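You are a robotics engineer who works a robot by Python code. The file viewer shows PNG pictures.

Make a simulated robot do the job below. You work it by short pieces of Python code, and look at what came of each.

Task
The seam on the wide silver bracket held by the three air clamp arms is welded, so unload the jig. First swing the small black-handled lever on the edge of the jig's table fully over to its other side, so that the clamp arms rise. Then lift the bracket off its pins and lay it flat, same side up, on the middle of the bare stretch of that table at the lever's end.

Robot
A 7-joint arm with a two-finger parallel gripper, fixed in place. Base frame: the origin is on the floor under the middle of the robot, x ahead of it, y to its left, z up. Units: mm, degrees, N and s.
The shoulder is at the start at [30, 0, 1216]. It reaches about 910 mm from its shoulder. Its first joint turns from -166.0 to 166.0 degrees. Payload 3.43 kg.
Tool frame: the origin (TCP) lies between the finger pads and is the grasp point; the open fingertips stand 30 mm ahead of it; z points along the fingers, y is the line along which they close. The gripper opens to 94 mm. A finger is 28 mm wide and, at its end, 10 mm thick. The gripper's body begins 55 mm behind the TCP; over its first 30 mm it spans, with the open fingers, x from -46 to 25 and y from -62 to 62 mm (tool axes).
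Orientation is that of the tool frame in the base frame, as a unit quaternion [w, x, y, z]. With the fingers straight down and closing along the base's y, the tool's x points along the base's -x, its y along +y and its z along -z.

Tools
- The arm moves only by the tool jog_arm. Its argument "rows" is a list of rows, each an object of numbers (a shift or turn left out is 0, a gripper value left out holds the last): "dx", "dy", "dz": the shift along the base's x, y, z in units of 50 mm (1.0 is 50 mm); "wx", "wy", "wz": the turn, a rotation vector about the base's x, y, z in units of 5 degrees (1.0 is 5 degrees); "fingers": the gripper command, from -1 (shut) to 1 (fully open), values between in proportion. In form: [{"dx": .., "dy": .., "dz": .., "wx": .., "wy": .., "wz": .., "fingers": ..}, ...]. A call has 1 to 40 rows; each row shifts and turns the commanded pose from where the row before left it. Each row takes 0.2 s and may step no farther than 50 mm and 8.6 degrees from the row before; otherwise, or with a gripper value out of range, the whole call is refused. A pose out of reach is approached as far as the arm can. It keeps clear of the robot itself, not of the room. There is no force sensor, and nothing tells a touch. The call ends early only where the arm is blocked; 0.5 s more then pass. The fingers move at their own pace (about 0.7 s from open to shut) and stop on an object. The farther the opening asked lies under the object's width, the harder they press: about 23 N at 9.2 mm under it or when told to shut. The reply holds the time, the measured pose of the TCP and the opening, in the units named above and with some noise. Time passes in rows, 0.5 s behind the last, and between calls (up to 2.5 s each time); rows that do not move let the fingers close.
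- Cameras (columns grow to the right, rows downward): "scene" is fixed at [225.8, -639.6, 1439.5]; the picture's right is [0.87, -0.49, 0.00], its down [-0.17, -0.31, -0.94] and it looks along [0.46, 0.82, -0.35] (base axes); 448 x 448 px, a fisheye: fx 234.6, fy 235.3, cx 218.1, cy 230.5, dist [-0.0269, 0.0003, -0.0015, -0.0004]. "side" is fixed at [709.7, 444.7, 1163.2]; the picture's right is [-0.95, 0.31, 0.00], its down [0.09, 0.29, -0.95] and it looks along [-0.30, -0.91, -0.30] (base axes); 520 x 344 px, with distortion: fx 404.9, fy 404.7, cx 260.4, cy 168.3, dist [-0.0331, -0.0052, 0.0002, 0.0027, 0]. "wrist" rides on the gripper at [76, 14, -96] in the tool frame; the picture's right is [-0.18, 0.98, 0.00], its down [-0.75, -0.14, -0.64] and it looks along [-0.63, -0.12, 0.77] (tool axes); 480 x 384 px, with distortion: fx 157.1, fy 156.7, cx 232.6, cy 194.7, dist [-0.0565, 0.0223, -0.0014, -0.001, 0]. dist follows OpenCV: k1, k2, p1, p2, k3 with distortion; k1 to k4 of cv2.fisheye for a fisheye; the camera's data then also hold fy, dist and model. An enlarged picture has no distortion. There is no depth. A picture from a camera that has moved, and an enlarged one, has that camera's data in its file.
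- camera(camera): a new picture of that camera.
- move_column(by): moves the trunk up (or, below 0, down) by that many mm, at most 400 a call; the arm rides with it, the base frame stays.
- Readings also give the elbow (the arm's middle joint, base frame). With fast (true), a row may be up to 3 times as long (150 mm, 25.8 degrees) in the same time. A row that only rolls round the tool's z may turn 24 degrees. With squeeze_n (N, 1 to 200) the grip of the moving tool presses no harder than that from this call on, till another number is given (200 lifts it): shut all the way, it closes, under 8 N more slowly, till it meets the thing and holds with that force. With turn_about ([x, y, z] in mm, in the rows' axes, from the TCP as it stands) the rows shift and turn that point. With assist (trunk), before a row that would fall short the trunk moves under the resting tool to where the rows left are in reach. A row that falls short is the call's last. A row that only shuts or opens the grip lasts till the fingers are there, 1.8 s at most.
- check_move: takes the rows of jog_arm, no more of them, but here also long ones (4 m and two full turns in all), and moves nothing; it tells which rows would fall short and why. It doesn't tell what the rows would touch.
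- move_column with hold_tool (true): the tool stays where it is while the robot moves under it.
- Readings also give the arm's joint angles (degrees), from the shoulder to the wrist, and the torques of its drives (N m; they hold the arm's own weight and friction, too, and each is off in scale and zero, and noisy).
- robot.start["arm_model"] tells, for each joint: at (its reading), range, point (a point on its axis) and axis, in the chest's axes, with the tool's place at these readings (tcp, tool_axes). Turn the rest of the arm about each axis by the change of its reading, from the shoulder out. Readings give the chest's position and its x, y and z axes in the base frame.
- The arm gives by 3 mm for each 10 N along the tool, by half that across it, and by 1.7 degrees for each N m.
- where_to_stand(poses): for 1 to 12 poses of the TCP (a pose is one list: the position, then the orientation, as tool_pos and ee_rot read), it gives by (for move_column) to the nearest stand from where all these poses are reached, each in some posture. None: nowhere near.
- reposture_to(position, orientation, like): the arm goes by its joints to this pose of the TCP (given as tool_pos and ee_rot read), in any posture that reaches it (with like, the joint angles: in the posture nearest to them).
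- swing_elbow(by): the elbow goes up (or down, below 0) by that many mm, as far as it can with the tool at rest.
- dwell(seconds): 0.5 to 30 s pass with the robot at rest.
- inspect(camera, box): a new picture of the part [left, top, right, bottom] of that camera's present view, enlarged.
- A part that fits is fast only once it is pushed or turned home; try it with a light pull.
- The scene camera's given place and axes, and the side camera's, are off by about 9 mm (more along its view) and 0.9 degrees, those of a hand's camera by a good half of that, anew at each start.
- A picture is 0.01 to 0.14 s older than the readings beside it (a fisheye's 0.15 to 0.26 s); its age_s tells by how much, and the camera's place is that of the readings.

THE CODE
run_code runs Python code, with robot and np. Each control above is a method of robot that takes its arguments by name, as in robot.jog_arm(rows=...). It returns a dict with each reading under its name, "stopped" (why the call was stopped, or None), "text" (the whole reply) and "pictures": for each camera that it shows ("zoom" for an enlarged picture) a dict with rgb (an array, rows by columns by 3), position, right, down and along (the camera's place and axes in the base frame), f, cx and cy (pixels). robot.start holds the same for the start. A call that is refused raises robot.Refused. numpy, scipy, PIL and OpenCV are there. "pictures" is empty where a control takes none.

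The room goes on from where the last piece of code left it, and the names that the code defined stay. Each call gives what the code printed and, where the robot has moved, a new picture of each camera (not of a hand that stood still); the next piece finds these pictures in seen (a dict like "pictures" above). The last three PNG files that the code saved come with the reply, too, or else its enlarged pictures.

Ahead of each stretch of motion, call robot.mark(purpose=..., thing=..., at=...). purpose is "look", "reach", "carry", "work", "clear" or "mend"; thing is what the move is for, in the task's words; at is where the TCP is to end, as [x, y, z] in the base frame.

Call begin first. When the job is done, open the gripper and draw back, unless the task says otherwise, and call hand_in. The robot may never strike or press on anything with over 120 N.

Request:
begin()

```text
The code runs in /workdir/runs/start0.
time: 0.0
tool_pos: [440.3, -60.9, 1166.7]
ee_rot: [0.0, 0.0, 1.0, 0.0]
width: 94.3
joint angles: [2.7, 15.4, -6.8, 114.3, 2.4, 50.4, -10.8]
joint torques: [-0.84, -13.38, -0.73, -6.0, -0.28, -0.12, -0.05]
elbow: [160.2, -11.1, 1557.8]
trunk travel left (down, up): [-225.0, 365.0]
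chest position: [-0.4, -0.1, 1215.2]
chest axes: [[1.0, 0.0, -0.0002], [0.0, 1.0, 0.0], [0.0002, 0.0, 1.0]]
at 0 s; pictures: scene, wrist, side
```

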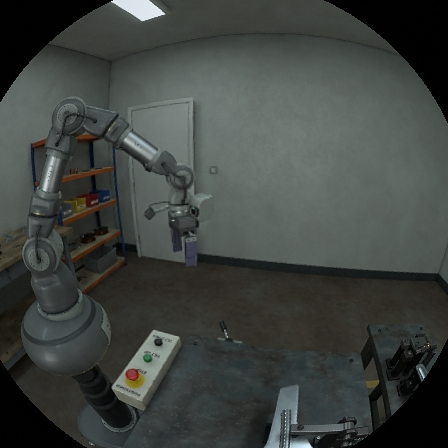

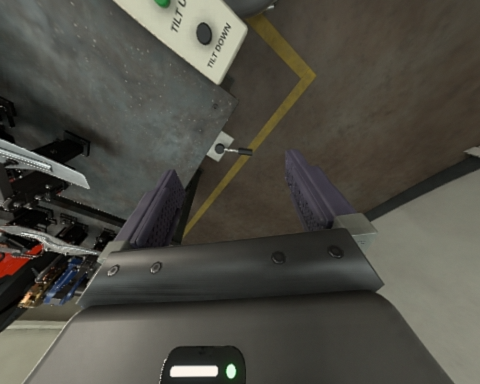

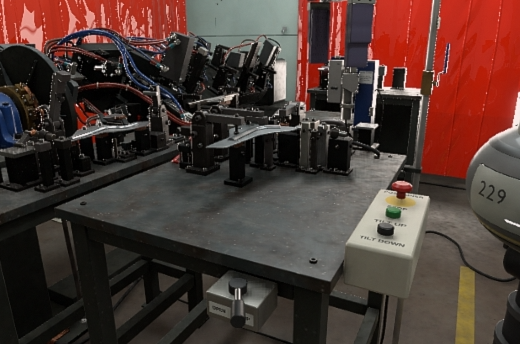

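```python
import json
print({k:(v if k not in('pictures',) else list(v.keys())) for k,v in robot.start.items()})
for k,v in robot.start['pictures'].items():
    print(k,{a:b for a,b in v.items() if a!='rgb'})
r=robot.inspect(camera='side',box=[190,255,300,344])
print({a:b for a,b in r['pictures']['zoom'].items() if a!='rgb'})
r=robot.inspect(camera='side',box=[170,85,370,205])
r=robot.inspect(camera='scene',box=[200,305,260,365])
```

```text
{'stopped': None, 'text': 'time: 0.0\ntool_pos: [440.3, -60.9, 1166.7]\nee_rot: [0.0, 0.0, 1.0, 0.0]\nwidth: 94.3\njoint angles: [2.7, 15.4, -6.8, 114.3, 2.4, 50.4, -10.8]\njoint torques: [-0.84, -13.38, -0.73, -6.0, -0.28, -0.12, -0.05]\nelbow: [160.2, -11.1, 1557.8]\ntrunk travel left (down, up): [-225.0, 365.0]\nchest position: [-0.4, -0.1, 1215.2]\nchest axes: [[1.0, 0.0, -0.0002], [0.0, 1.0, 0.0], [0.0002, 0.0, 1.0]]', 'time': 0.0, 'tool_pos': [440.3, -60.9, 1166.7], 'ee_rot': [0.0, 0.0, 1.0, 0.0], 'width': 94.3, 'joint angles': [2.7, 15.4, -6.8, 114.3, 2.4, 50.4, -10.8], 'joint torques': [-0.84, -13.38, -0.73, -6.0, -0.28, -0.12, -0.05], 'elbow': [160.2, -11.1, 1557.8], 'trunk travel left (down, up)': [-225.0, 365.0], 'chest position': [-0.4, -0.1, 1215.2], 'chest axes': [[1.0, 0.0, -0.0002], [0.0, 1.0, 0.0], [0.0002, 0.0, 1.0]], 'pictures': ['scene', 'wrist', 'side'], 'arm_model': {'at': [2.71, 15.4, -6.83, 114.3, 2.35, 50.44, -10.79], 'range': [[-164.0, 164.0], [-84.0, 118.0], [-147.0, 147.0], [2.0, 147.0], [-164.0, 164.0], [-115.0, 115.0], [-172.0, 172.0]], 'point': [[29.8, 0.0, -165.4], [29.8, 0.0, 0.2], [58.7, -1.3, 105.5], [161.9, -10.7, 341.3], [267.1, -29.2, 301.8], [440.1, -62.2, 156.3], [440.1, -62.2, 86.3]], 'axis': [[0.0002, 0.0, -1.0], [0.0474, 0.9989, 0.0], [0.265, -0.0126, 0.9642], [0.1615, 0.9864, -0.0315], [0.7574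, -0.1444, -0.6368], [0.1873, 0.9823, 0.0001], [0.0002, 0.0001, -1.0]], 'slides': [False, False, False, False, False, False, False], 'tcp': [440.1, -62.2, -48.7], 'tool_axes': [[-1.0, 0.0001, -0.0002], [0.0001, 1.0, 0.0001], [0.0002, 0.0001, -1.0]]}}
scene {'position': array([ 225.8, -639.6, 1439.5]), 'right': array([ 0.8733, -0.4872,  0.    ]), 'down': array([-0.1717, -0.3078, -0.9358]), 'along': array([ 0.4559,  0.8173, -0.3525]), 'f': 234.6, 'cx': 218.1, 'cy': 230.5, 'fy': 235.3, 'dist': array([-0.0269,  0.0003, -0.0015, -0.0004]), 'model': 'fisheye', 'age_s': 0.207}
wrist {'position': array([ 365.5,  -47.7, 1262.5]), 'right': array([ 0.1847,  0.9828, -0.001 ]), 'down': array([ 0.7533, -0.1409,  0.6423]), 'along': array([ 0.6312, -0.1194, -0.7664]), 'f': 157.1, 'cx': 232.6, 'cy': 194.7, 'fy': 156.7, 'dist': array([-0.0565,  0.0223, -0.0014, -0.001 ,  0.    ]), 'model': 'radial', 'age_s': 0.015}
side {'position': array([ 709.7,  444.7, 1163.2]), 'right': array([-0.95  ,  0.3121,  0.    ]), 'down': array([ 0.0938,  0.2857, -0.9537]), 'along': array([-0.2977, -0.9061, -0.3007]), 'f': 404.9, 'cx': 260.4, 'cy': 168.3, 'fy': 404.7, 'dist': array([-0.0331, -0.0052,  0.0002,  0.0027,  0.    ]), 'model': 'radial', 'age_s': 0.089}
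{'position': array([ 709.7,  444.7, 1163.2]), 'right': array([-0.95  ,  0.3121,  0.    ]), 'down': array([ 0.0938,  0.2857, -0.9537]), 'along': array([-0.2977, -0.9061, -0.3007]), 'f': 1551.6, 'cx': 320.6, 'cy': -332.9, 'age_s': 0.089}
at 0 s; pictures: 002_zoom.png, 003_zoom.png, 004_zoom.png
```

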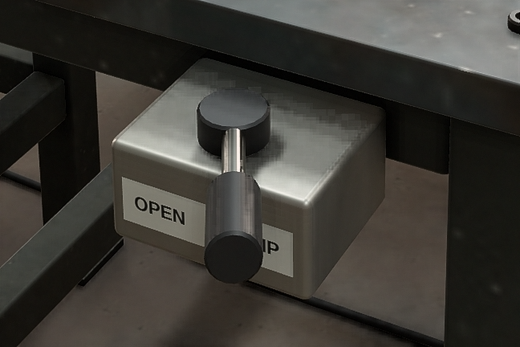

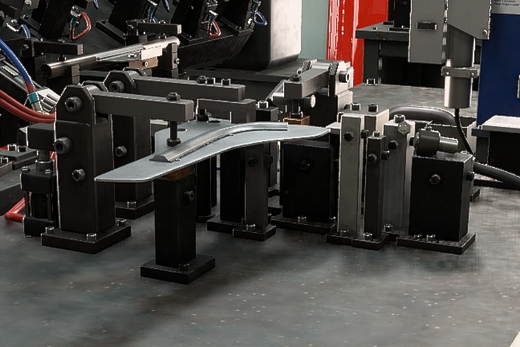

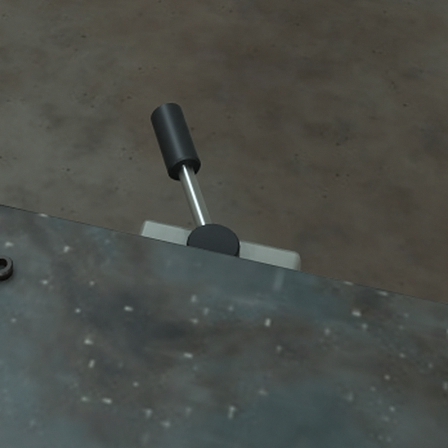

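```python
import cv2
from PIL import Image
from scipy.spatial.transform import Rotation as Rot
np.set_printoptions(precision=1,suppress=True)
def ray(c,u,v):
    f=c['f'];fy=c.get('fy',f)
    K=np.array([[f,0,c['cx']],[0,fy,c['cy']],[0,0,1.]])
    p=np.array([[[u,v]]],float)
    if 'dist' in c and c.get('dist') is not None:
        if c.get('model')=='fisheye': q=cv2.fisheye.undistortPoints(p,K,np.array(c['dist'],float))[0,0]
        else: q=cv2.undistortPointsIter(p,K,np.array(c['dist'],float),None,None,(3,100,1e-9))[0,0]
    else: q=[(u-c['cx'])/f,(v-c['cy'])/fy]
    d=q[0]*np.array(c['right'])+q[1]*np.array(c['down'])+np.array(c['along'])
    return np.array(c['position'],float),d/np.linalg.norm(d)
def proj(c,P):
    P=np.atleast_2d(np.array(P,float))-np.array(c['position'])
    X=np.stack([P@c['right'],P@c['down'],P@c['along']],1)
    f=c['f'];fy=c.get('fy',f)
    K=np.array([[f,0,c['cx']],[0,fy,c['cy']],[0,0,1.]])
    z=np.zeros(3)
    if c.get('dist') is not None:
        if c.get('model')=='fisheye': q=cv2.fisheye.projectPoints(X[None],z,z,K,np.array(c['dist'],float))[0][0]
        else: q=cv2.projectPoints(X,z,z,K,np.array(c['dist'],float))[0][:,0]
    else: q=np.stack([X[:,0]/X[:,2]*f+c['cx'],X[:,1]/X[:,2]*fy+c['cy']],1)
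    return q
def tri(*obs):
    A=np.zeros((3,3));b=np.zeros(3);R=[]
    for c,u,v in obs:
        o,d=ray(c,u,v);M=np.eye(3)-np.outer(d,d);A+=M;b+=M@o;R.append((o,M))
    P=np.linalg.solve(A,b)
    return P,np.array([np.linalg.norm(M@(P-o)) for o,M in R])
def onz(c,u,v,z):
    o,d=ray(c,u,v);return o+d*(z-o[2])/d[2]
Z={}
def zoom(name,cam,box,scale=2,gamma=1.0):
    r=robot.inspect(camera=cam,box=box);c=r['pictures']['zoom']
    c=dict(c)
    im=c['rgb']
    if gamma!=1: im=(255*(im/255.)**gamma).astype(np.uint8)
    if scale!=1:
        im=cv2.resize(im,None,fx=scale,fy=scale,interpolation=cv2.INTER_CUBIC)
        c['f']=c['f']*scale;c['cx']=(c['cx']+.5)*scale-.5;c['cy']=(c['cy']+.5)*scale-.5
        if 'fy' in c: c['fy']*=scale
    c['rgb']=im
    Z[name]=c;Image.fromarray(im).save(name+'.png');return c
zoom('s_lev','side',[190,255,300,344],2,.8)
zoom('c_lev','scene',[200,305,260,365],2,.8)
zoom('w_lev','wrist',[195,115,275,179],2,.8)
for k in Z: print(k,{a:b for a,b in Z[k].items() if a!='rgb'},Z[k]['rgb'].shape)
```

```text
s_lev {'position': array([ 709.7,  444.7, 1163.2]), 'right': array([-0.9,  0.3,  0. ]), 'down': array([ 0.1,  0.3, -1. ]), 'along': array([-0.3, -0.9, -0.3]), 'f': 3103.2, 'cx': 641.7, 'cy': -665.3, 'age_s': 0.089} (694, 1040, 3)
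c_lev {'position': array([ 225.8, -639.6, 1439.5]), 'right': array([ 0.9, -0.5,  0. ]), 'down': array([-0.2, -0.3, -0.9]), 'along': array([ 0.5,  0.8, -0.4]), 'f': 2708.6, 'cx': 288.1, 'cy': -891.3, 'age_s': 0.207} (896, 896, 3)
w_lev {'position': array([ 365.5,  -47.7, 1262.5]), 'right': array([ 0.2,  1. , -0. ]), 'down': array([ 0.8, -0.1,  0.6]), 'along': array([ 0.6, -0.1, -0.8]), 'f': 1846.0, 'cx': 450.3, 'cy': 953.3, 'age_s': 0.015} (768, 960, 3)
at 0 s; pictures: s_lev.png, c_lev.png, w_lev.png
```

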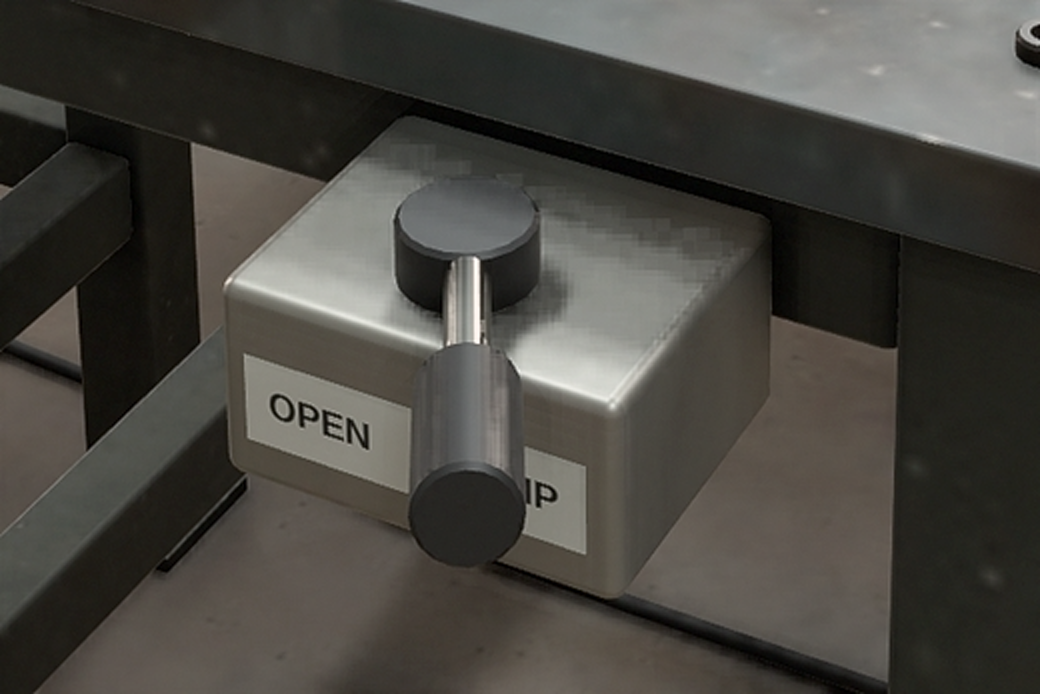

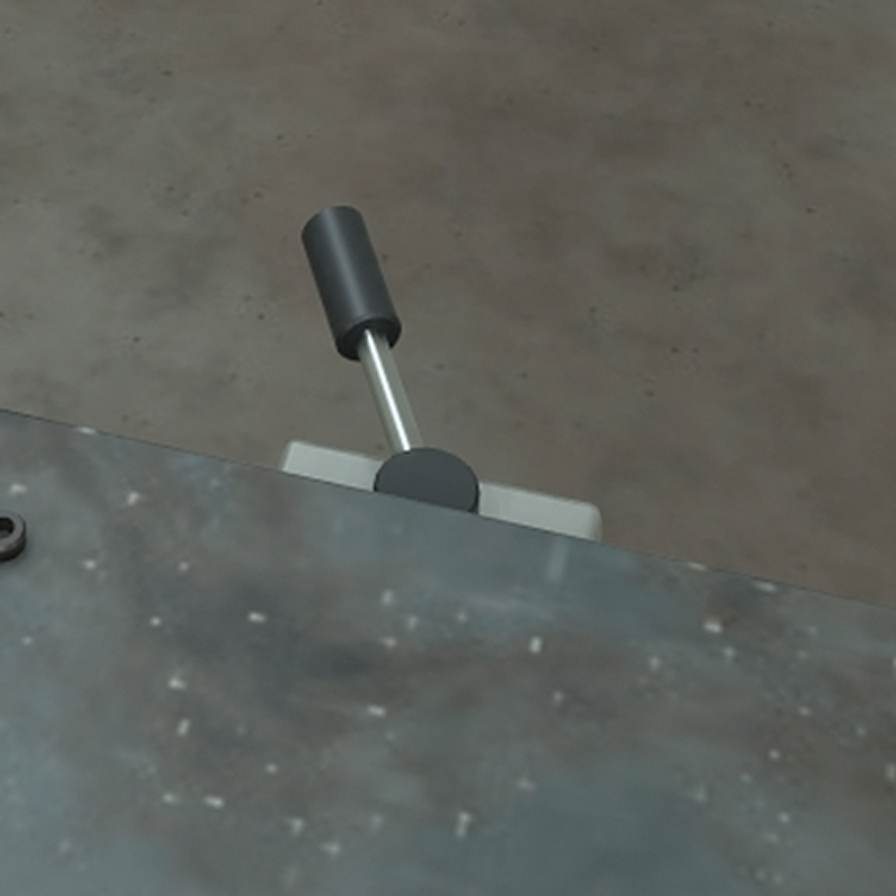

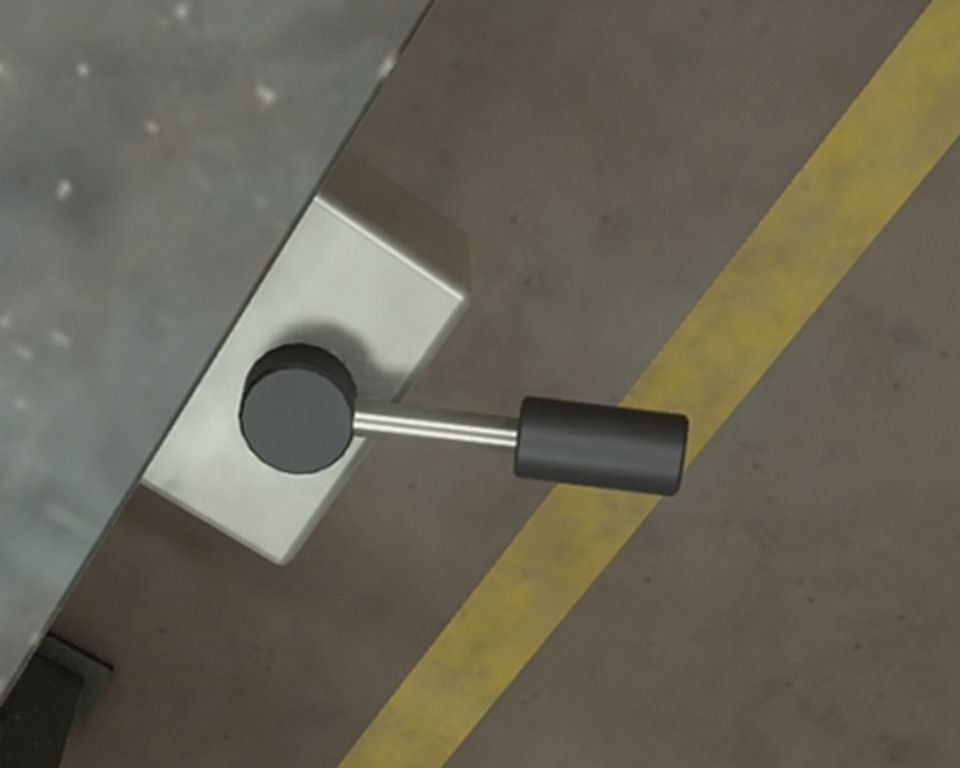

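```python
s,c,w=Z['s_lev'],Z['c_lev'],Z['w_lev']
for nm,o in dict(hub=[(s,467,214),(c,427,484),(w,297,420)],end=[(s,467,518),(c,331,226),(w,682,455)],st=[(s,467,385),(c,369,338),(w,520,437)],
   cornerA=[(s,614,405),(c,289,443),(w,465,297)],cornerB=[(s,228,284),(c,599,507),(w,283,562)]).items():
    print(nm,tri(*o),tri(o[0],o[2])[0],tri(o[1],o[2])[0],tri(o[0],o[1])[0])
zoom('s_br','side',[195,100,315,180],2,.7)
zoom('c_br','scene',[255,368,335,448],2,.8)
zoom('w_br','wrist',[0,110,120,206],2,.8)
```

```text
hub (array([ 562.8, -128.4,  775.8]), array([1.2, 4.8, 5.9])) [ 565.  -127.5  778. ] [ 563.1 -128.8  776.4] [ 559.9 -128.6  774.1]
end (array([589.8, -26.2, 779.1]), array([0.6, 6.4, 6.9])) [592.6 -24.7 782.9] [590.7 -25.8 777.8] [586.3 -27.7 776.9]
st (array([578.3, -69.9, 775. ]), array([0.8, 6.2, 6.8])) [580.9 -68.  779. ] [579.5 -69.3 773.2] [574.7 -71.5 773. ]
cornerA (array([544.4, -78.8, 756.3]), array([0.6, 5.9, 6.4])) [547.1 -77.2 759.8] [545.2 -78.4 754.9] [540.9 -80.  754.6]
cornerB (array([ 613.1, -146.3,  757.3]), array([1.4, 4.9, 6.3])) [ 615.1 -145.2  759.8] [ 613.5 -146.7  758.1] [ 610.3 -146.5  755.3]
at 0 s; pictures: s_br.png, c_br.png, w_br.png
```

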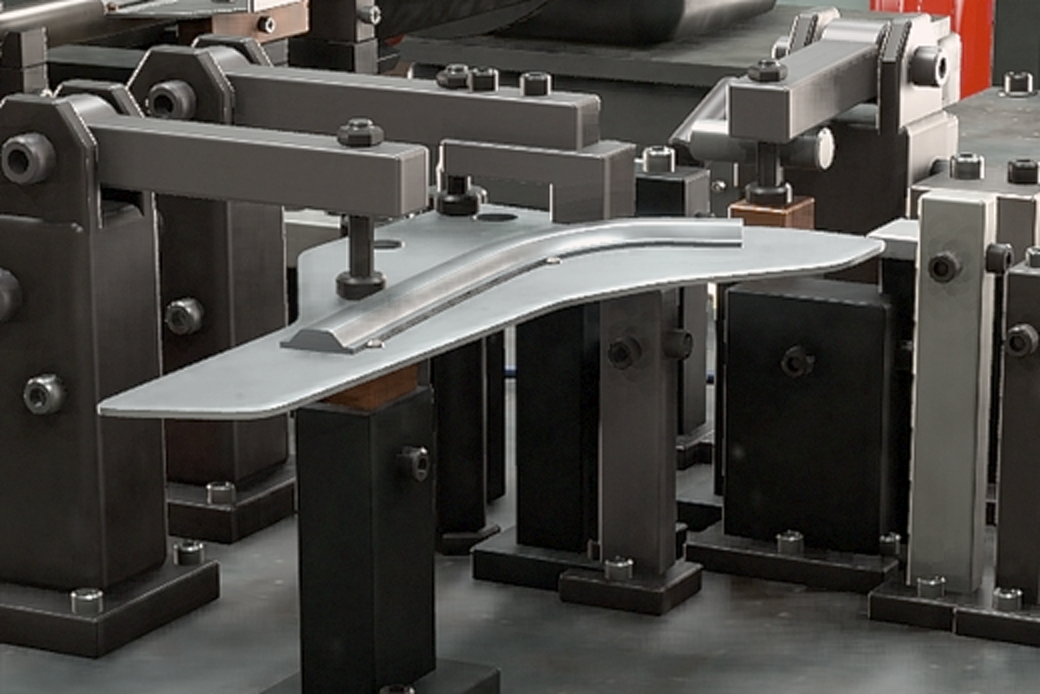

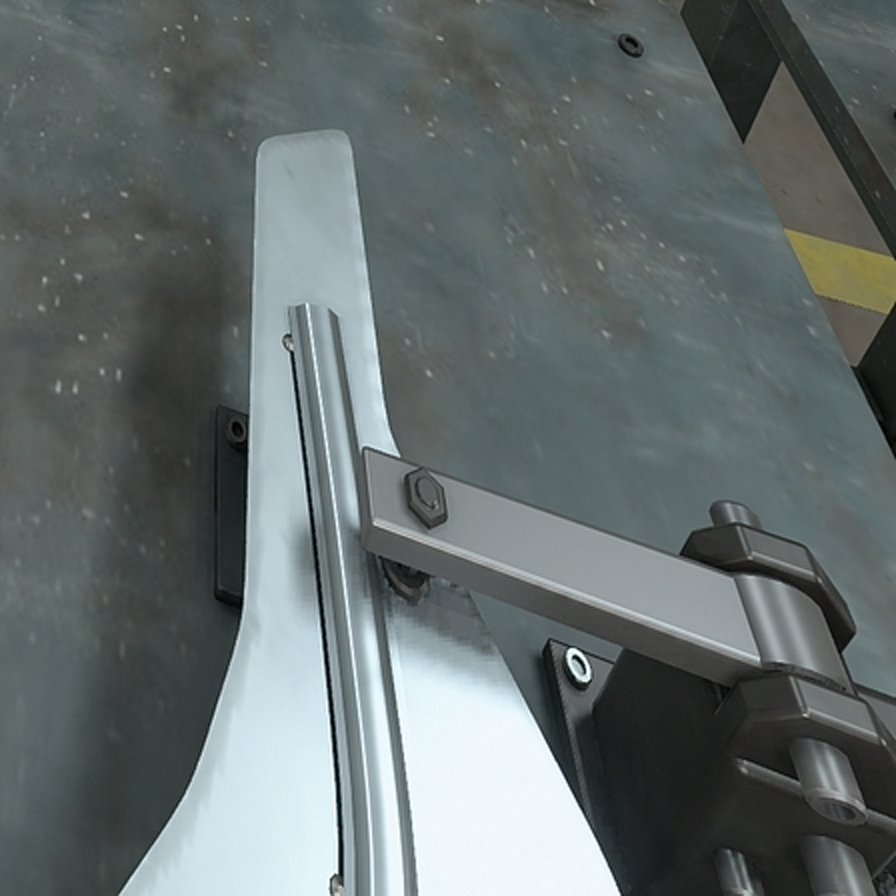

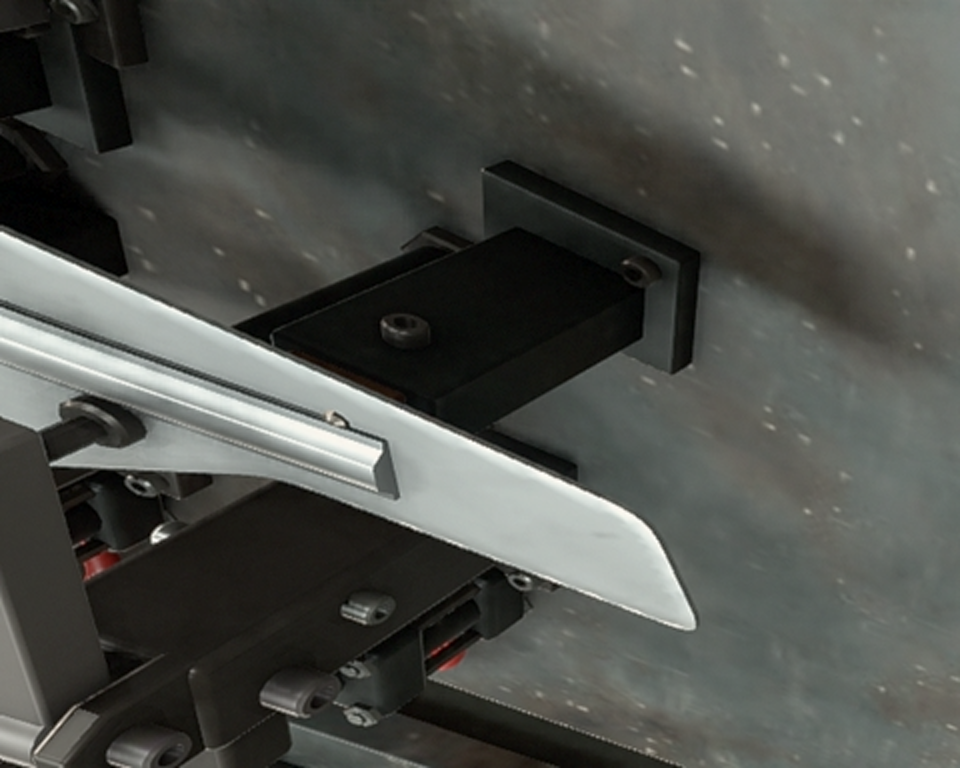

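```python
zoom('s_all','side',[30,80,420,338],2.5,.7)
zoom('c_all','scene',[130,290,400,448],2.5,.8)
zoom('w_all','wrist',[0,40,260,248],2.5,.8)
```

```text
at 0 s; pictures: s_all.png, c_all.png, w_all.png
```

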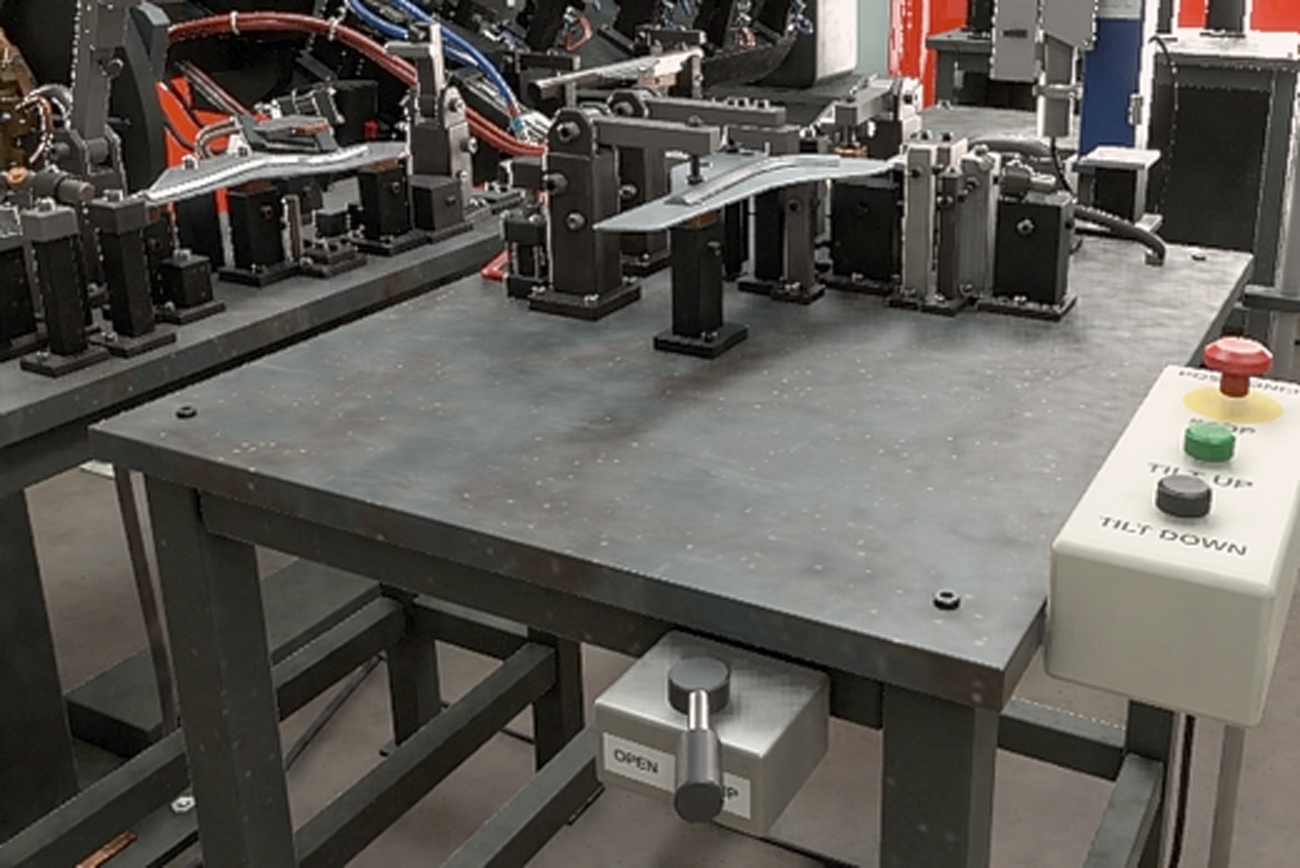

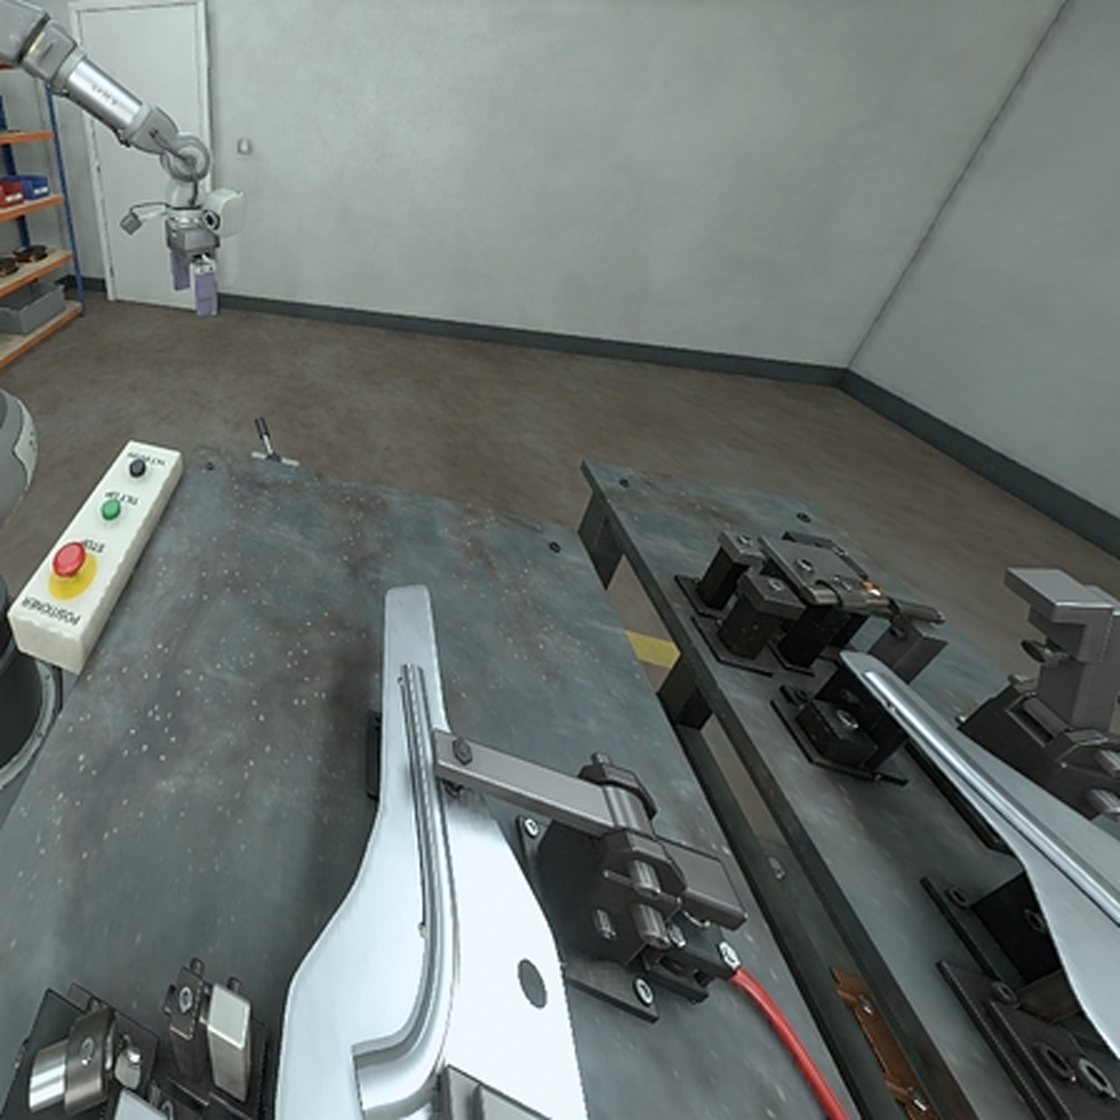

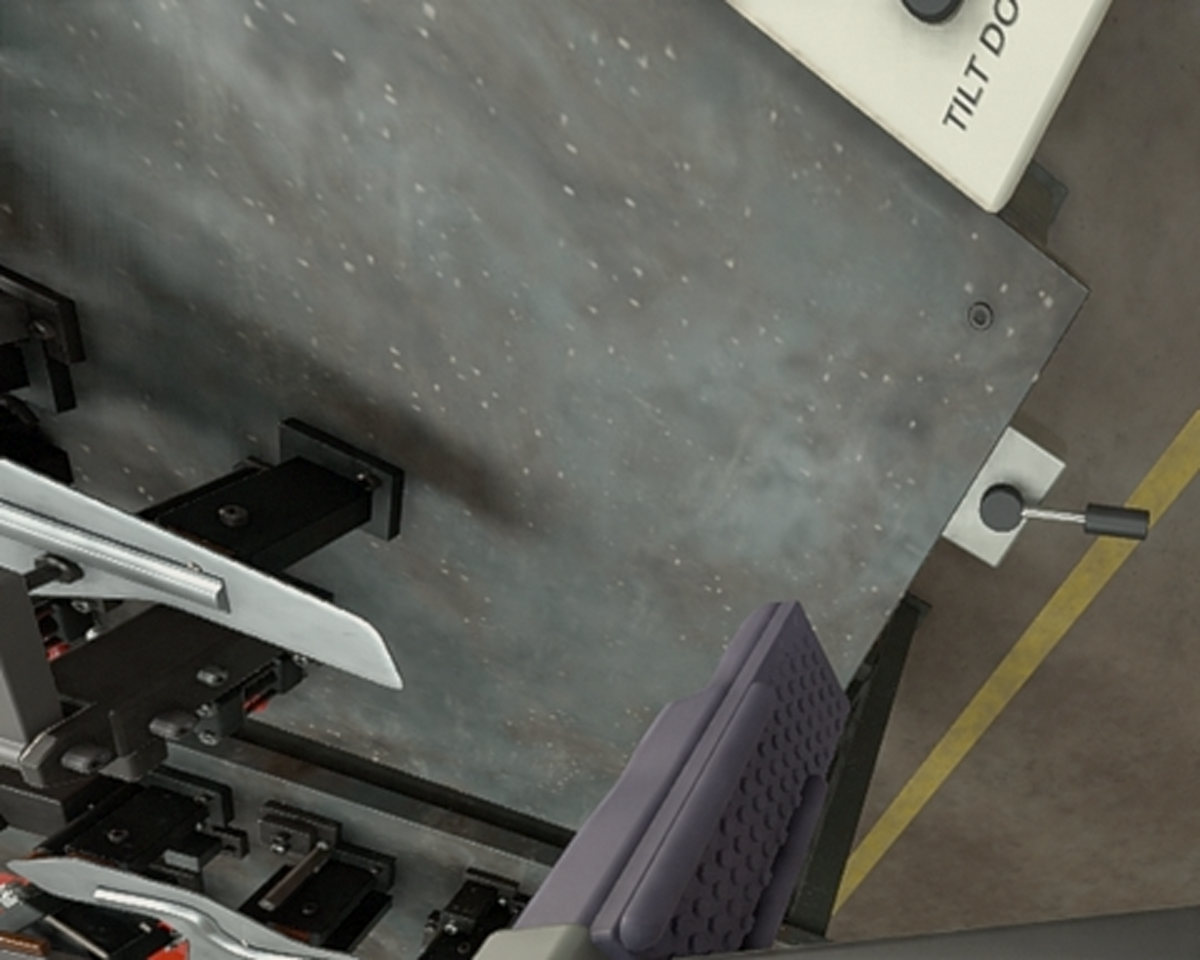

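```python
sa,ca,wa=Z['s_all'],Z['c_all'],Z['w_all']
sb,cb,wb=Z['s_br'],Z['c_br'],Z['w_br']
pts=dict(bolt1=[(sa,946,597),(ca,209,466),(wa,980,317)],
 bolt2=[(sa,186,410),(cb,630,44)],
 corner1=[(sa,1003,671),(ca,192,446),(wa,1088,291)],
 corner2=[(sa,90,428),(ca,567,525)],
 weld1=[(sb,375,344),(cb,288,342),(wb,335,418)],
 ribA=[(sb,353,352),(cb,290,306),(wb,386,440)],
 ribB=[(sb,281,346),(cb,339,316),(wb,398,497)],
 tipB=[(sb,99,409),(cb,346,131),(wb,694,627)],
 weld2=[(sb,553,261),(cb,336,885)],
 nut1=[(sb,360,124),(cb,428,490)],
 hole1=[(sb,385,244),(ca,532,983)],
 ribend=[(sb,742,246),(ca,352,1048)],
 tiltdown=[(sa,1183,487),(ca,137,467)],
 stop=[(sa,1238,347),(ca,68,556)],
 boxc=[(sa,1056,545),(ca,181,451),(wa,994,208)],
)
for nm,o in pts.items():
    print(nm,tri(*o))
```

```text
bolt1 (array([ 433.8, -108.4,  806. ]), array([0.5, 5.2, 5.3]))
bolt2 (array([ 830. , -498.9,  808.4]), array([1.8, 1.8]))
corner1 (array([430.4, -45.1, 800.3]), array([ 2.7, 10.7,  8.3]))
corner2 (array([ 888.6, -489.8,  805.2]), array([3.4, 3.4]))
weld1 (array([ 452.6, -521.6,  928.7]), array([4. , 2.1, 5.3]))
ribA (array([ 461.8, -513.6,  928.9]), array([4.2, 1.5, 5.1]))
ribB (array([ 479. , -526.8,  929.2]), array([4.3, 2.7, 5.9]))
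tipB (array([ 542.4, -478.8,  927. ]), array([4.2, 2.2, 5.6]))
weld2 (array([ 368.6, -612.2,  925.6]), array([1., 1.]))
nut1 (array([ 440.1, -582. ,  979.1]), array([1., 1.]))
hole1 (array([ 412.8, -657.9,  925.2]), array([1.5, 1.5]))
ribend (array([ 302.1, -617.2,  925.1]), array([1.7, 1.7]))
tiltdown (array([304.8, -94. , 856.7]), array([0.4, 0.4]))
stop (array([ 187.3, -211.2,  882.1]), array([0.3, 0.3]))
boxc (array([386.8, -84.2, 841.4]), array([1.2, 1.5, 2.6]))
at 0 s; pictures: none, as the robot has not moved
```

```python
def ortho(c,z,x0,x1,y0,y1,s=2,grid=50,gamma=1.0):
    # picture: right = +x, up = +y
    xs=np.arange(x0,x1,1/s);ys=np.arange(y1,y0,-1/s)
    X,Y=np.meshgrid(xs,ys);P=np.stack([X.ravel(),Y.ravel(),np.full(X.size,z)],1)
    Q=P-np.array(c['position']);C=np.stack([Q@c['right'],Q@c['down'],Q@c['along']],1)
    a=C[:,0]/C[:,2];b=C[:,1]/C[:,2]
    if c.get('dist') is not None:
        d=c['dist'];r2=a*a+b*b
        if c.get('model')=='fisheye':
            r=np.sqrt(r2);t=np.arctan(r);k=t*(1+d[0]*t**2+d[1]*t**4+d[2]*t**6+d[3]*t**8)/np.maximum(r,1e-9);a=a*k;b=b*k
        else:
            k=1+d[0]*r2+d[1]*r2**2;a,b=a*k+2*d[2]*a*b+d[3]*(r2+2*a*a),b*k+d[2]*(r2+2*b*b)+2*d[3]*a*b
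    u=a*c['f']+c['cx'];v=b*c.get('fy',c['f'])+c['cy'];u[C[:,2]<=0]=-9
    im=cv2.remap(c['rgb'],u.reshape(X.shape).astype(np.float32),v.reshape(X.shape).astype(np.float32),cv2.INTER_CUBIC)
    if gamma!=1: im=(255*(im/255.)**gamma).astype(np.uint8)
    im=np.ascontiguousarray(im)
    if grid:
        ov=im.copy()
        for x in range(int(np.ceil(x0/grid))*grid,int(x1),grid):
            cv2.line(ov,(int((x-x0)*s),0),(int((x-x0)*s),im.shape[0]),(255,255,0),1);cv2.putText(im,str(x),(int((x-x0)*s)+2,12),0,.4,(255,0,0),1);cv2.putText(ov,str(x),(int((x-x0)*s)+2,12),0,.4,(255,0,0),1)
        for y in range(int(np.ceil(y0/grid))*grid,int(y1),grid):
            cv2.line(ov,(0,int((y1-y)*s)),(im.shape[1],int((y1-y)*s)),(255,255,0),1);cv2.putText(im,str(y),(2,int((y1-y)*s)-2),0,.4,(255,0,0),1);cv2.putText(ov,str(y),(2,int((y1-y)*s)-2),0,.4,(255,0,0),1)
        im=cv2.addWeighted(im,.7,ov,.3,0)
    return im
zoom('s_br2','side',[235,110,315,163],2,.7)
Image.fromarray(ortho(ca,926,150,600,-800,-400)).save('o1.png')
Image.fromarray(ortho(sb,926,150,600,-800,-400)).save('o2.png')
```

```text
at 0 s; pictures: s_br2.png, o1.png, o2.png
```

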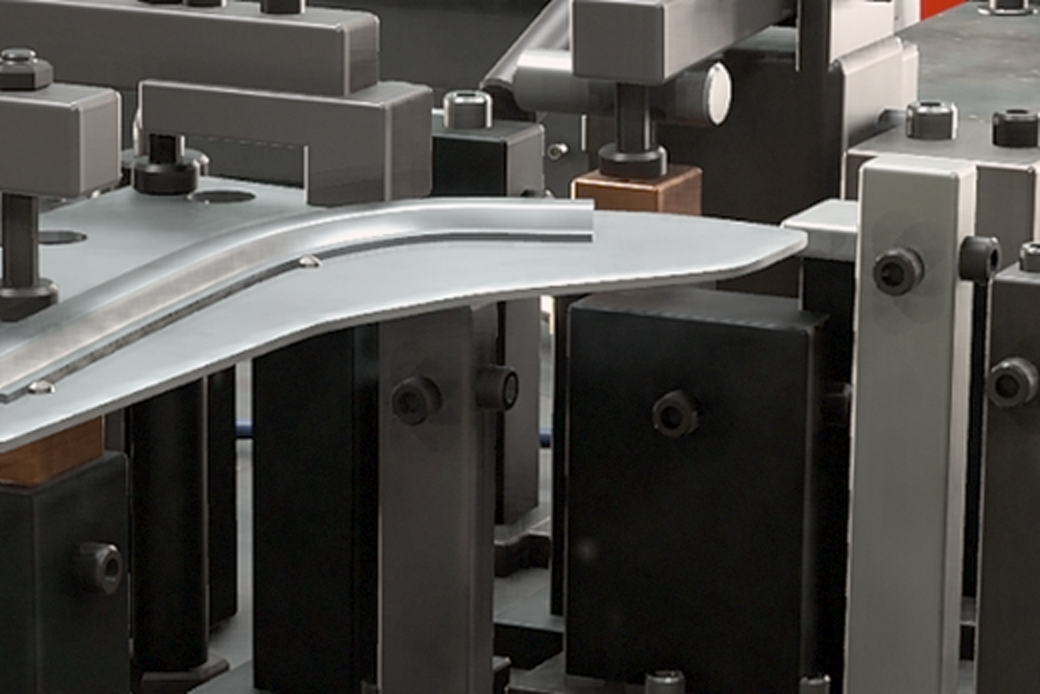

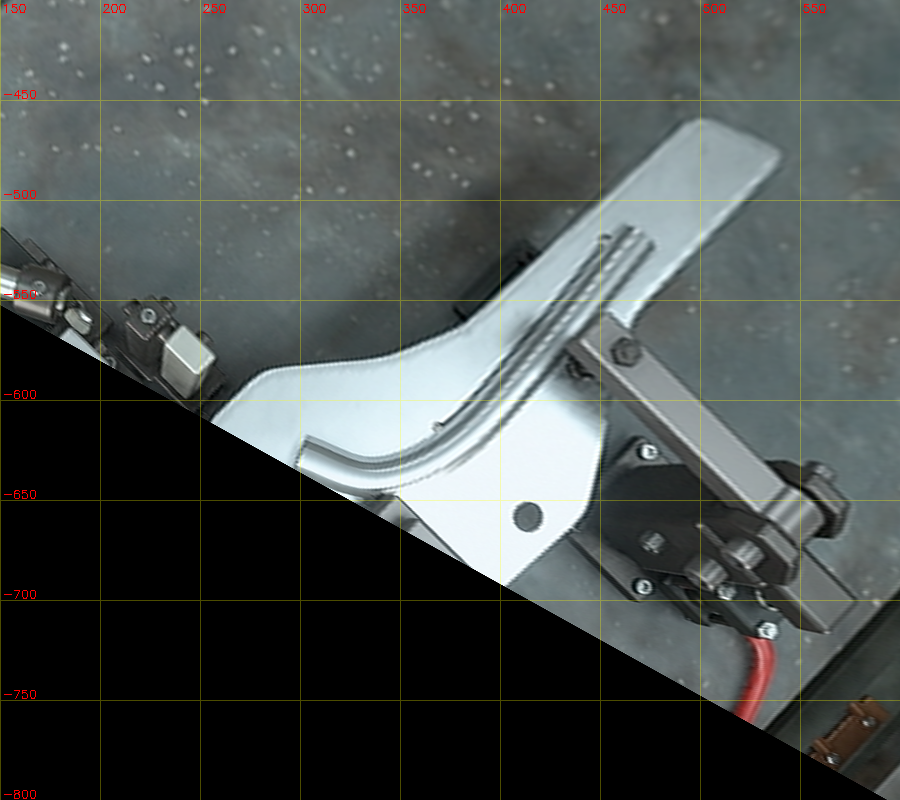

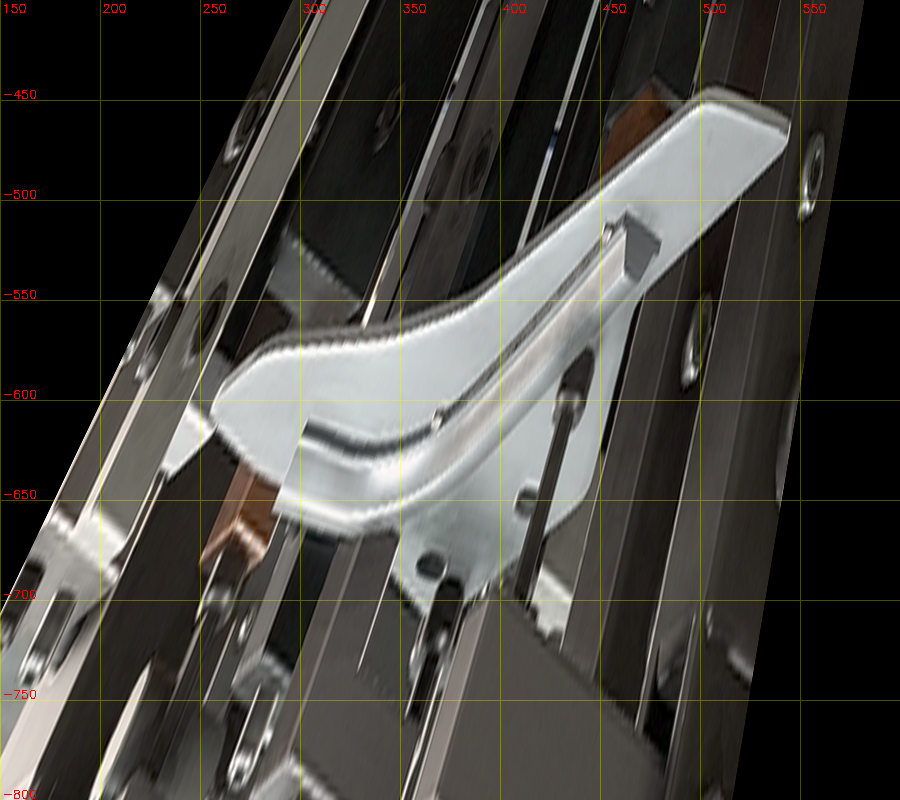

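```python
R0=Rot.from_quat([0,1,0,0])  # xyzw : start orientation
def Rz(a): return Rot.from_euler('z',a,degrees=True)
def q2R(q): return Rot.from_quat([q[1],q[2],q[3],q[0]])
def R2q(R): q=R.as_quat();return [float(q[3]),float(q[0]),float(q[1]),float(q[2])]
def fing(w): return float(np.clip(w/94.*2-1,-1,1))
cmd=dict(p=np.array([440.3,-60.9,1166.7]),R=R0)
def rows_from(poses,p=None,R=None):
    p=cmd['p'] if p is None else p;R=cmd['R'] if R is None else R
    rows=[]
    for (P,Q,f) in poses:
        d=(np.array(P)-p)/50;wv=np.degrees((Q*R.inv()).as_rotvec())/5
        row=dict(dx=float(d[0]),dy=float(d[1]),dz=float(d[2]),wx=float(wv[0]),wy=float(wv[1]),wz=float(wv[2]))
        if f is not None: row['fingers']=float(f)
        rows.append(row);p=np.array(P,float);R=Q
    return rows
def ease(n,a=0.3):
    t=(np.arange(n)+.5)/n;v=np.minimum(1,np.minimum(t,1-t)/a);v=np.sin(v*np.pi/2);s=np.cumsum(v);return s/s[-1]
def bez(ctrl,n,a=0.3):
    ctrl=np.array(ctrl,float);T=np.linspace(0,1,400)
    from math import comb
    k=len(ctrl)-1;B=sum(comb(k,i)*(T**i*(1-T)**(k-i))[:,None]*ctrl[i] for i in range(k+1))
    L=np.r_[0,np.cumsum(np.linalg.norm(np.diff(B,axis=0),axis=1))];s=ease(n,a)
    return np.stack([np.interp(s*L[-1],L,B[:,j]) for j in range(3)],1),s
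def slerp(Ra,Rb,s): return Rot.from_rotvec((Rb*Ra.inv()).as_rotvec()*s)*Ra
LOG=[]
def show(r):
    R=q2R(r['ee_rot']);
    print('t',r['time'],'stopped',r['stopped'],'pos',r['tool_pos'],'err',np.array(r['tool_pos'])-cmd['p'],'roterr',np.degrees((R*cmd['R'].inv()).as_rotvec()),'w',r['width'])
    print('  q',r['joint angles'],'tau',r['joint torques'],'elbow',r['elbow'])
def go(poses,**kw):
    r=robot.jog_arm(rows=rows_from(poses),**kw)
    cmd['p']=np.array(poses[-1][0],float);cmd['R']=poses[-1][1];LOG.append(r);show(r);return r
hub=np.array([563.5,-128.2,777.])
def lev(a,r=85,z=789): return np.array([hub[0]+r*np.cos(np.radians(a)),hub[1]+r*np.sin(np.radians(a)),z])
top=lev(75.2,z=880)
P,s=bez([cmd['p'],[top[0],top[1],1050],top],11)
pl=[(p,slerp(R0,Rz(75.2)*R0,min(1,(i+1)/10)),fing(60)) for i,p in enumerate(P)]
ex=[(lev(75.2),Rz(75.2)*R0,None)]+[(lev(a),Rz(a)*R0,None) for a in (55,35,12)]
rows=rows_from(pl+ex)
print([round(50*np.linalg.norm([r['dx'],r['dy'],r['dz']])) for r in rows])
print(robot.check_move(rows=rows)['text'])
```

```text
[9, 25, 36, 39, 39, 39, 39, 39, 36, 25, 9, 91, 30, 30, 34]
every row is in reach
at 0 s; pictures: scene, wrist, side
```

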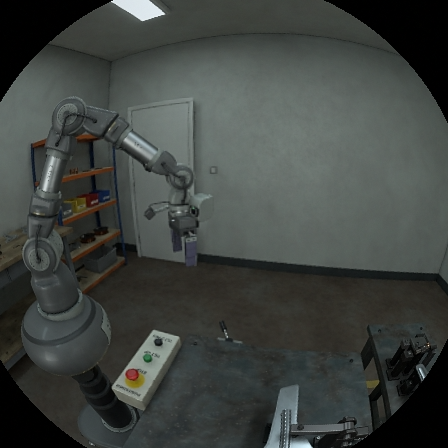

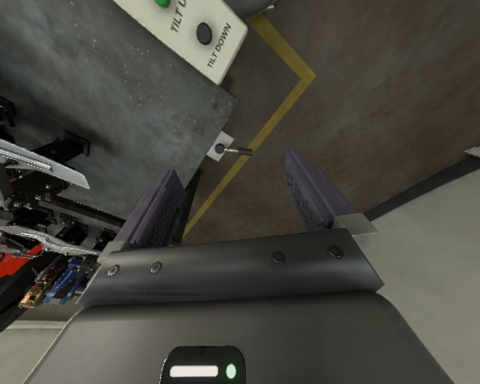

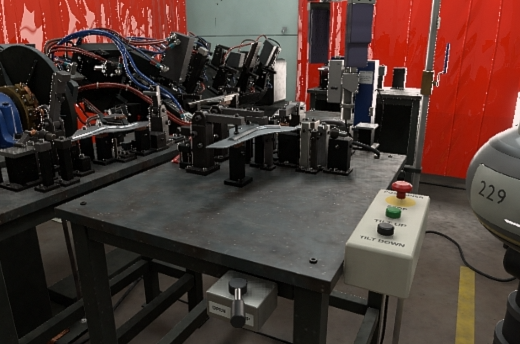

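```python
W0=robot.start['pictures']['wrist']
robot.mark(purpose='reach',thing='black-handled lever',at=[float(x) for x in lev(75.2)])
r=go(pl)
zoom('w_lev2','wrist',[150,60,330,204],2,.8)
zoom('s_lev2','side',[150,170,330,344],2,.8)
zoom('c_lev2','scene',[190,270,270,350],2,.8)
```

```text
t 2.9 stopped None pos [585.4, -48.0, 879.2] err [ 0.2 -2.  -0.8] roterr [ 0.1 -0.1  0. ] w 59.9
  q [10.8, 63.7, 9.0, 83.6, -14.6, 33.8, -69.9] tau [-0.7, -22.67, 1.2, -4.35, -0.19, -0.01, -0.09] elbow [367.1, -62.3, 1343.1]
at 3 s; pictures: scene, wrist, side, w_lev2.png, s_lev2.png, c_lev2.png
```

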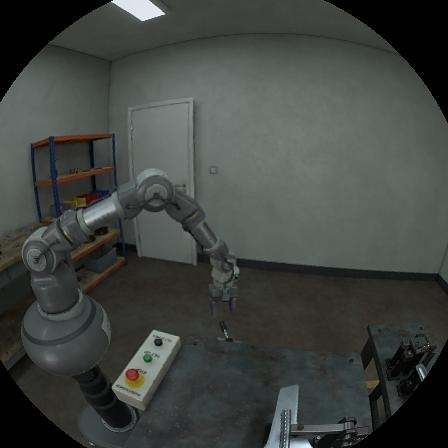

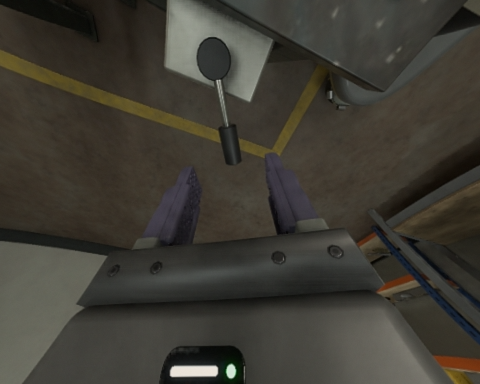

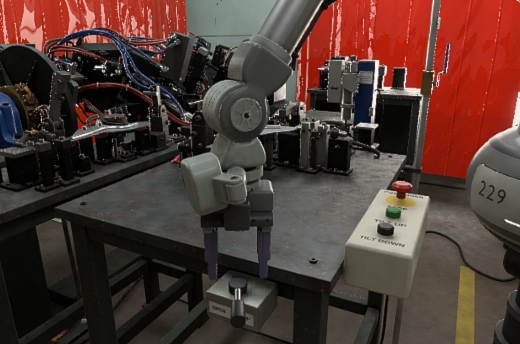

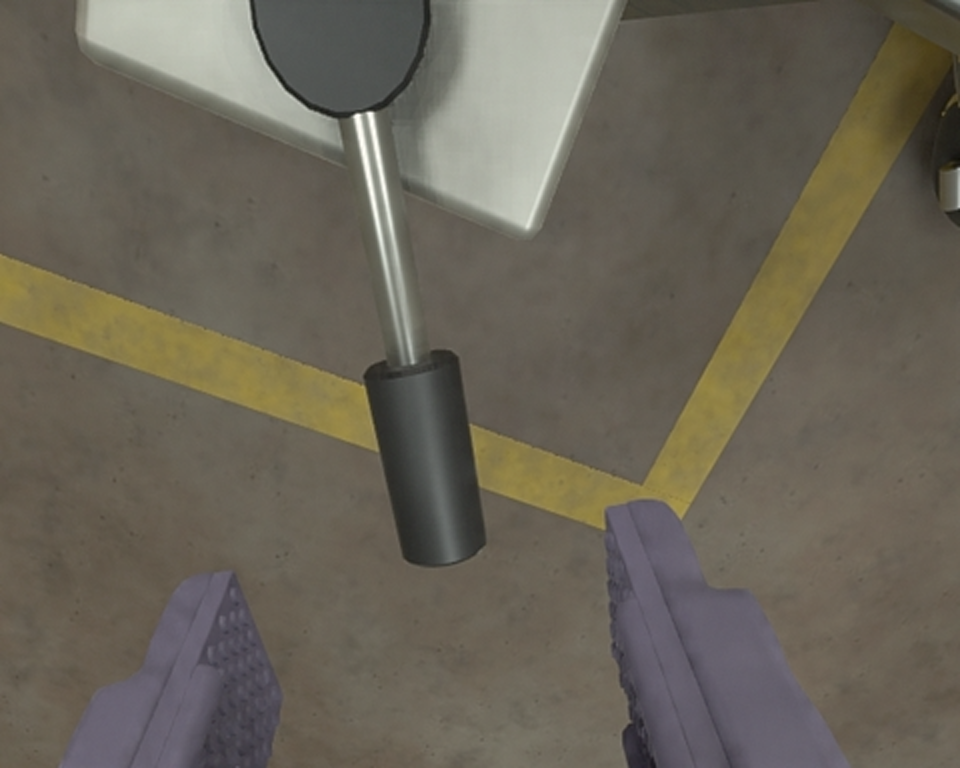

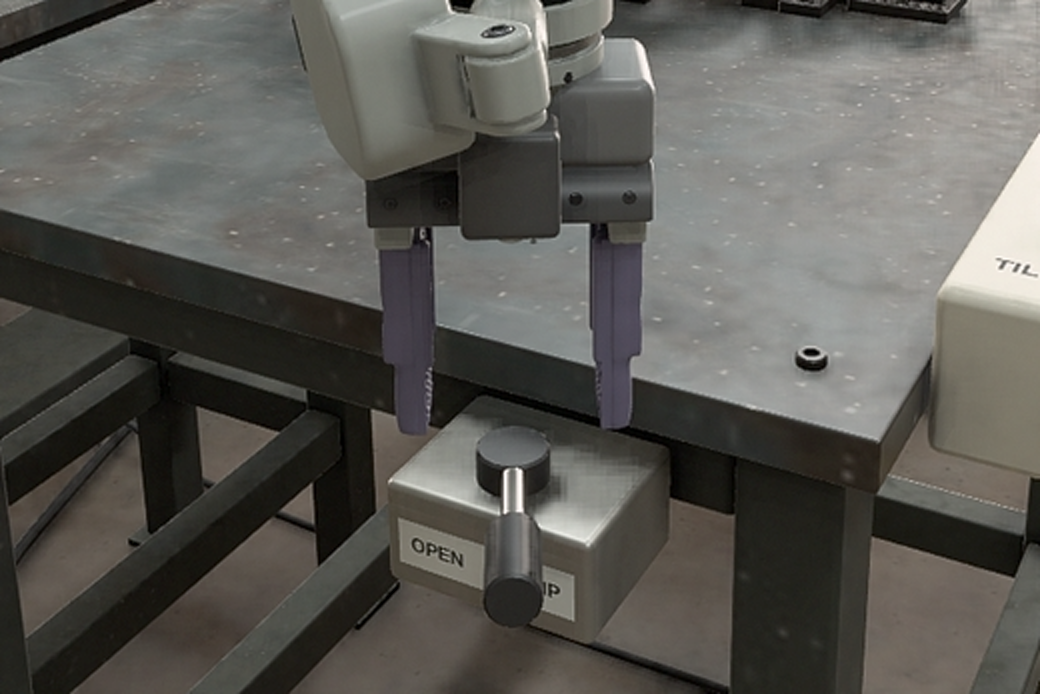

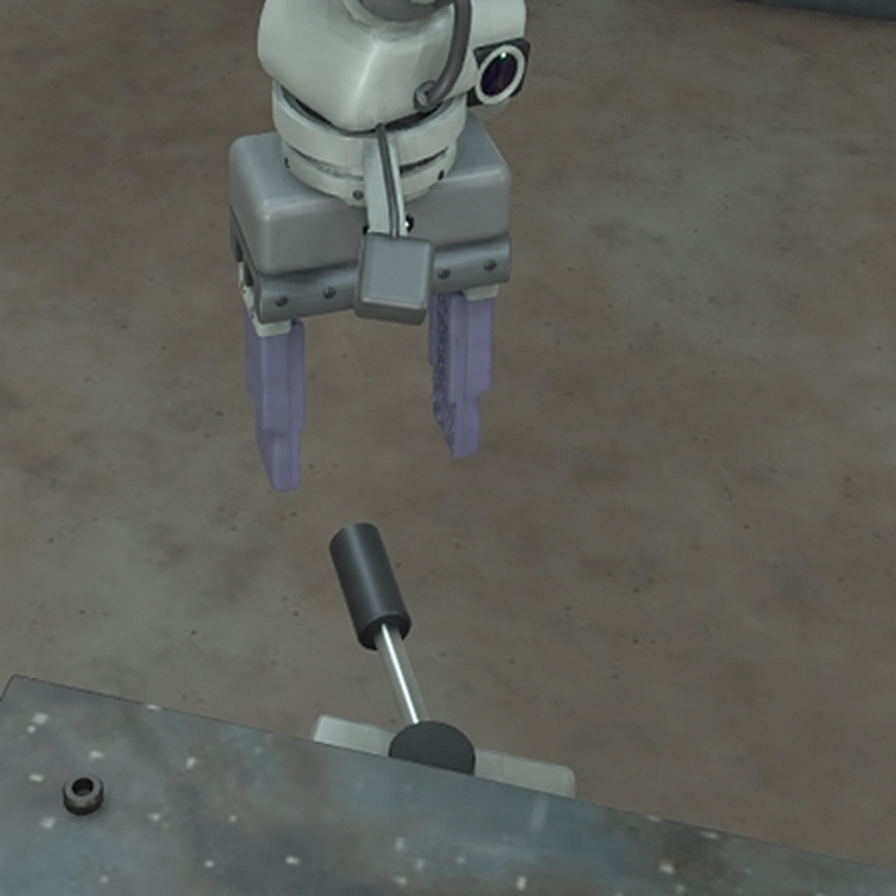

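```python
W1=seen['wrist']; T1=(np.array(r['tool_pos']),q2R(r['ee_rot']))
T0=(np.array(robot.start['tool_pos']),q2R(robot.start['ee_rot']))
zoom('w_lev3','wrist',[150,0,290,112],2,.8)
zoom('w_lev4','wrist',[270,0,450,144],2,.8)
print(proj(Z['s_lev2'],[T1[0]+T1[1].apply([x,y,30]) for x in(-14,14) for y in (-35,35)]))
print(proj(Z['c_lev2'],[T1[0]+T1[1].apply([x,y,30]) for x in(-14,14) for y in (-35,35)]))
print(proj(Z['w_lev2'],[T1[0]+T1[1].apply([x,y,30]) for x in(-14,14) for y in (-30,30)]))
zoom('s_fing','side',[195,225,280,282],2,.7)
```

```text
[[405.  424.3]
 [603.2 418. ]
 [409.5 382.2]
 [598.8 376.4]]
[[461.  384.6]
 [288.5 414.9]
 [483.4 432.4]
 [306.1 464.6]]
[[305.2 680.6]
 [611.8 634.3]
 [259.4 555.4]
 [603.6 496.4]]
at 3 s; pictures: w_lev3.png, w_lev4.png, s_fing.png
```

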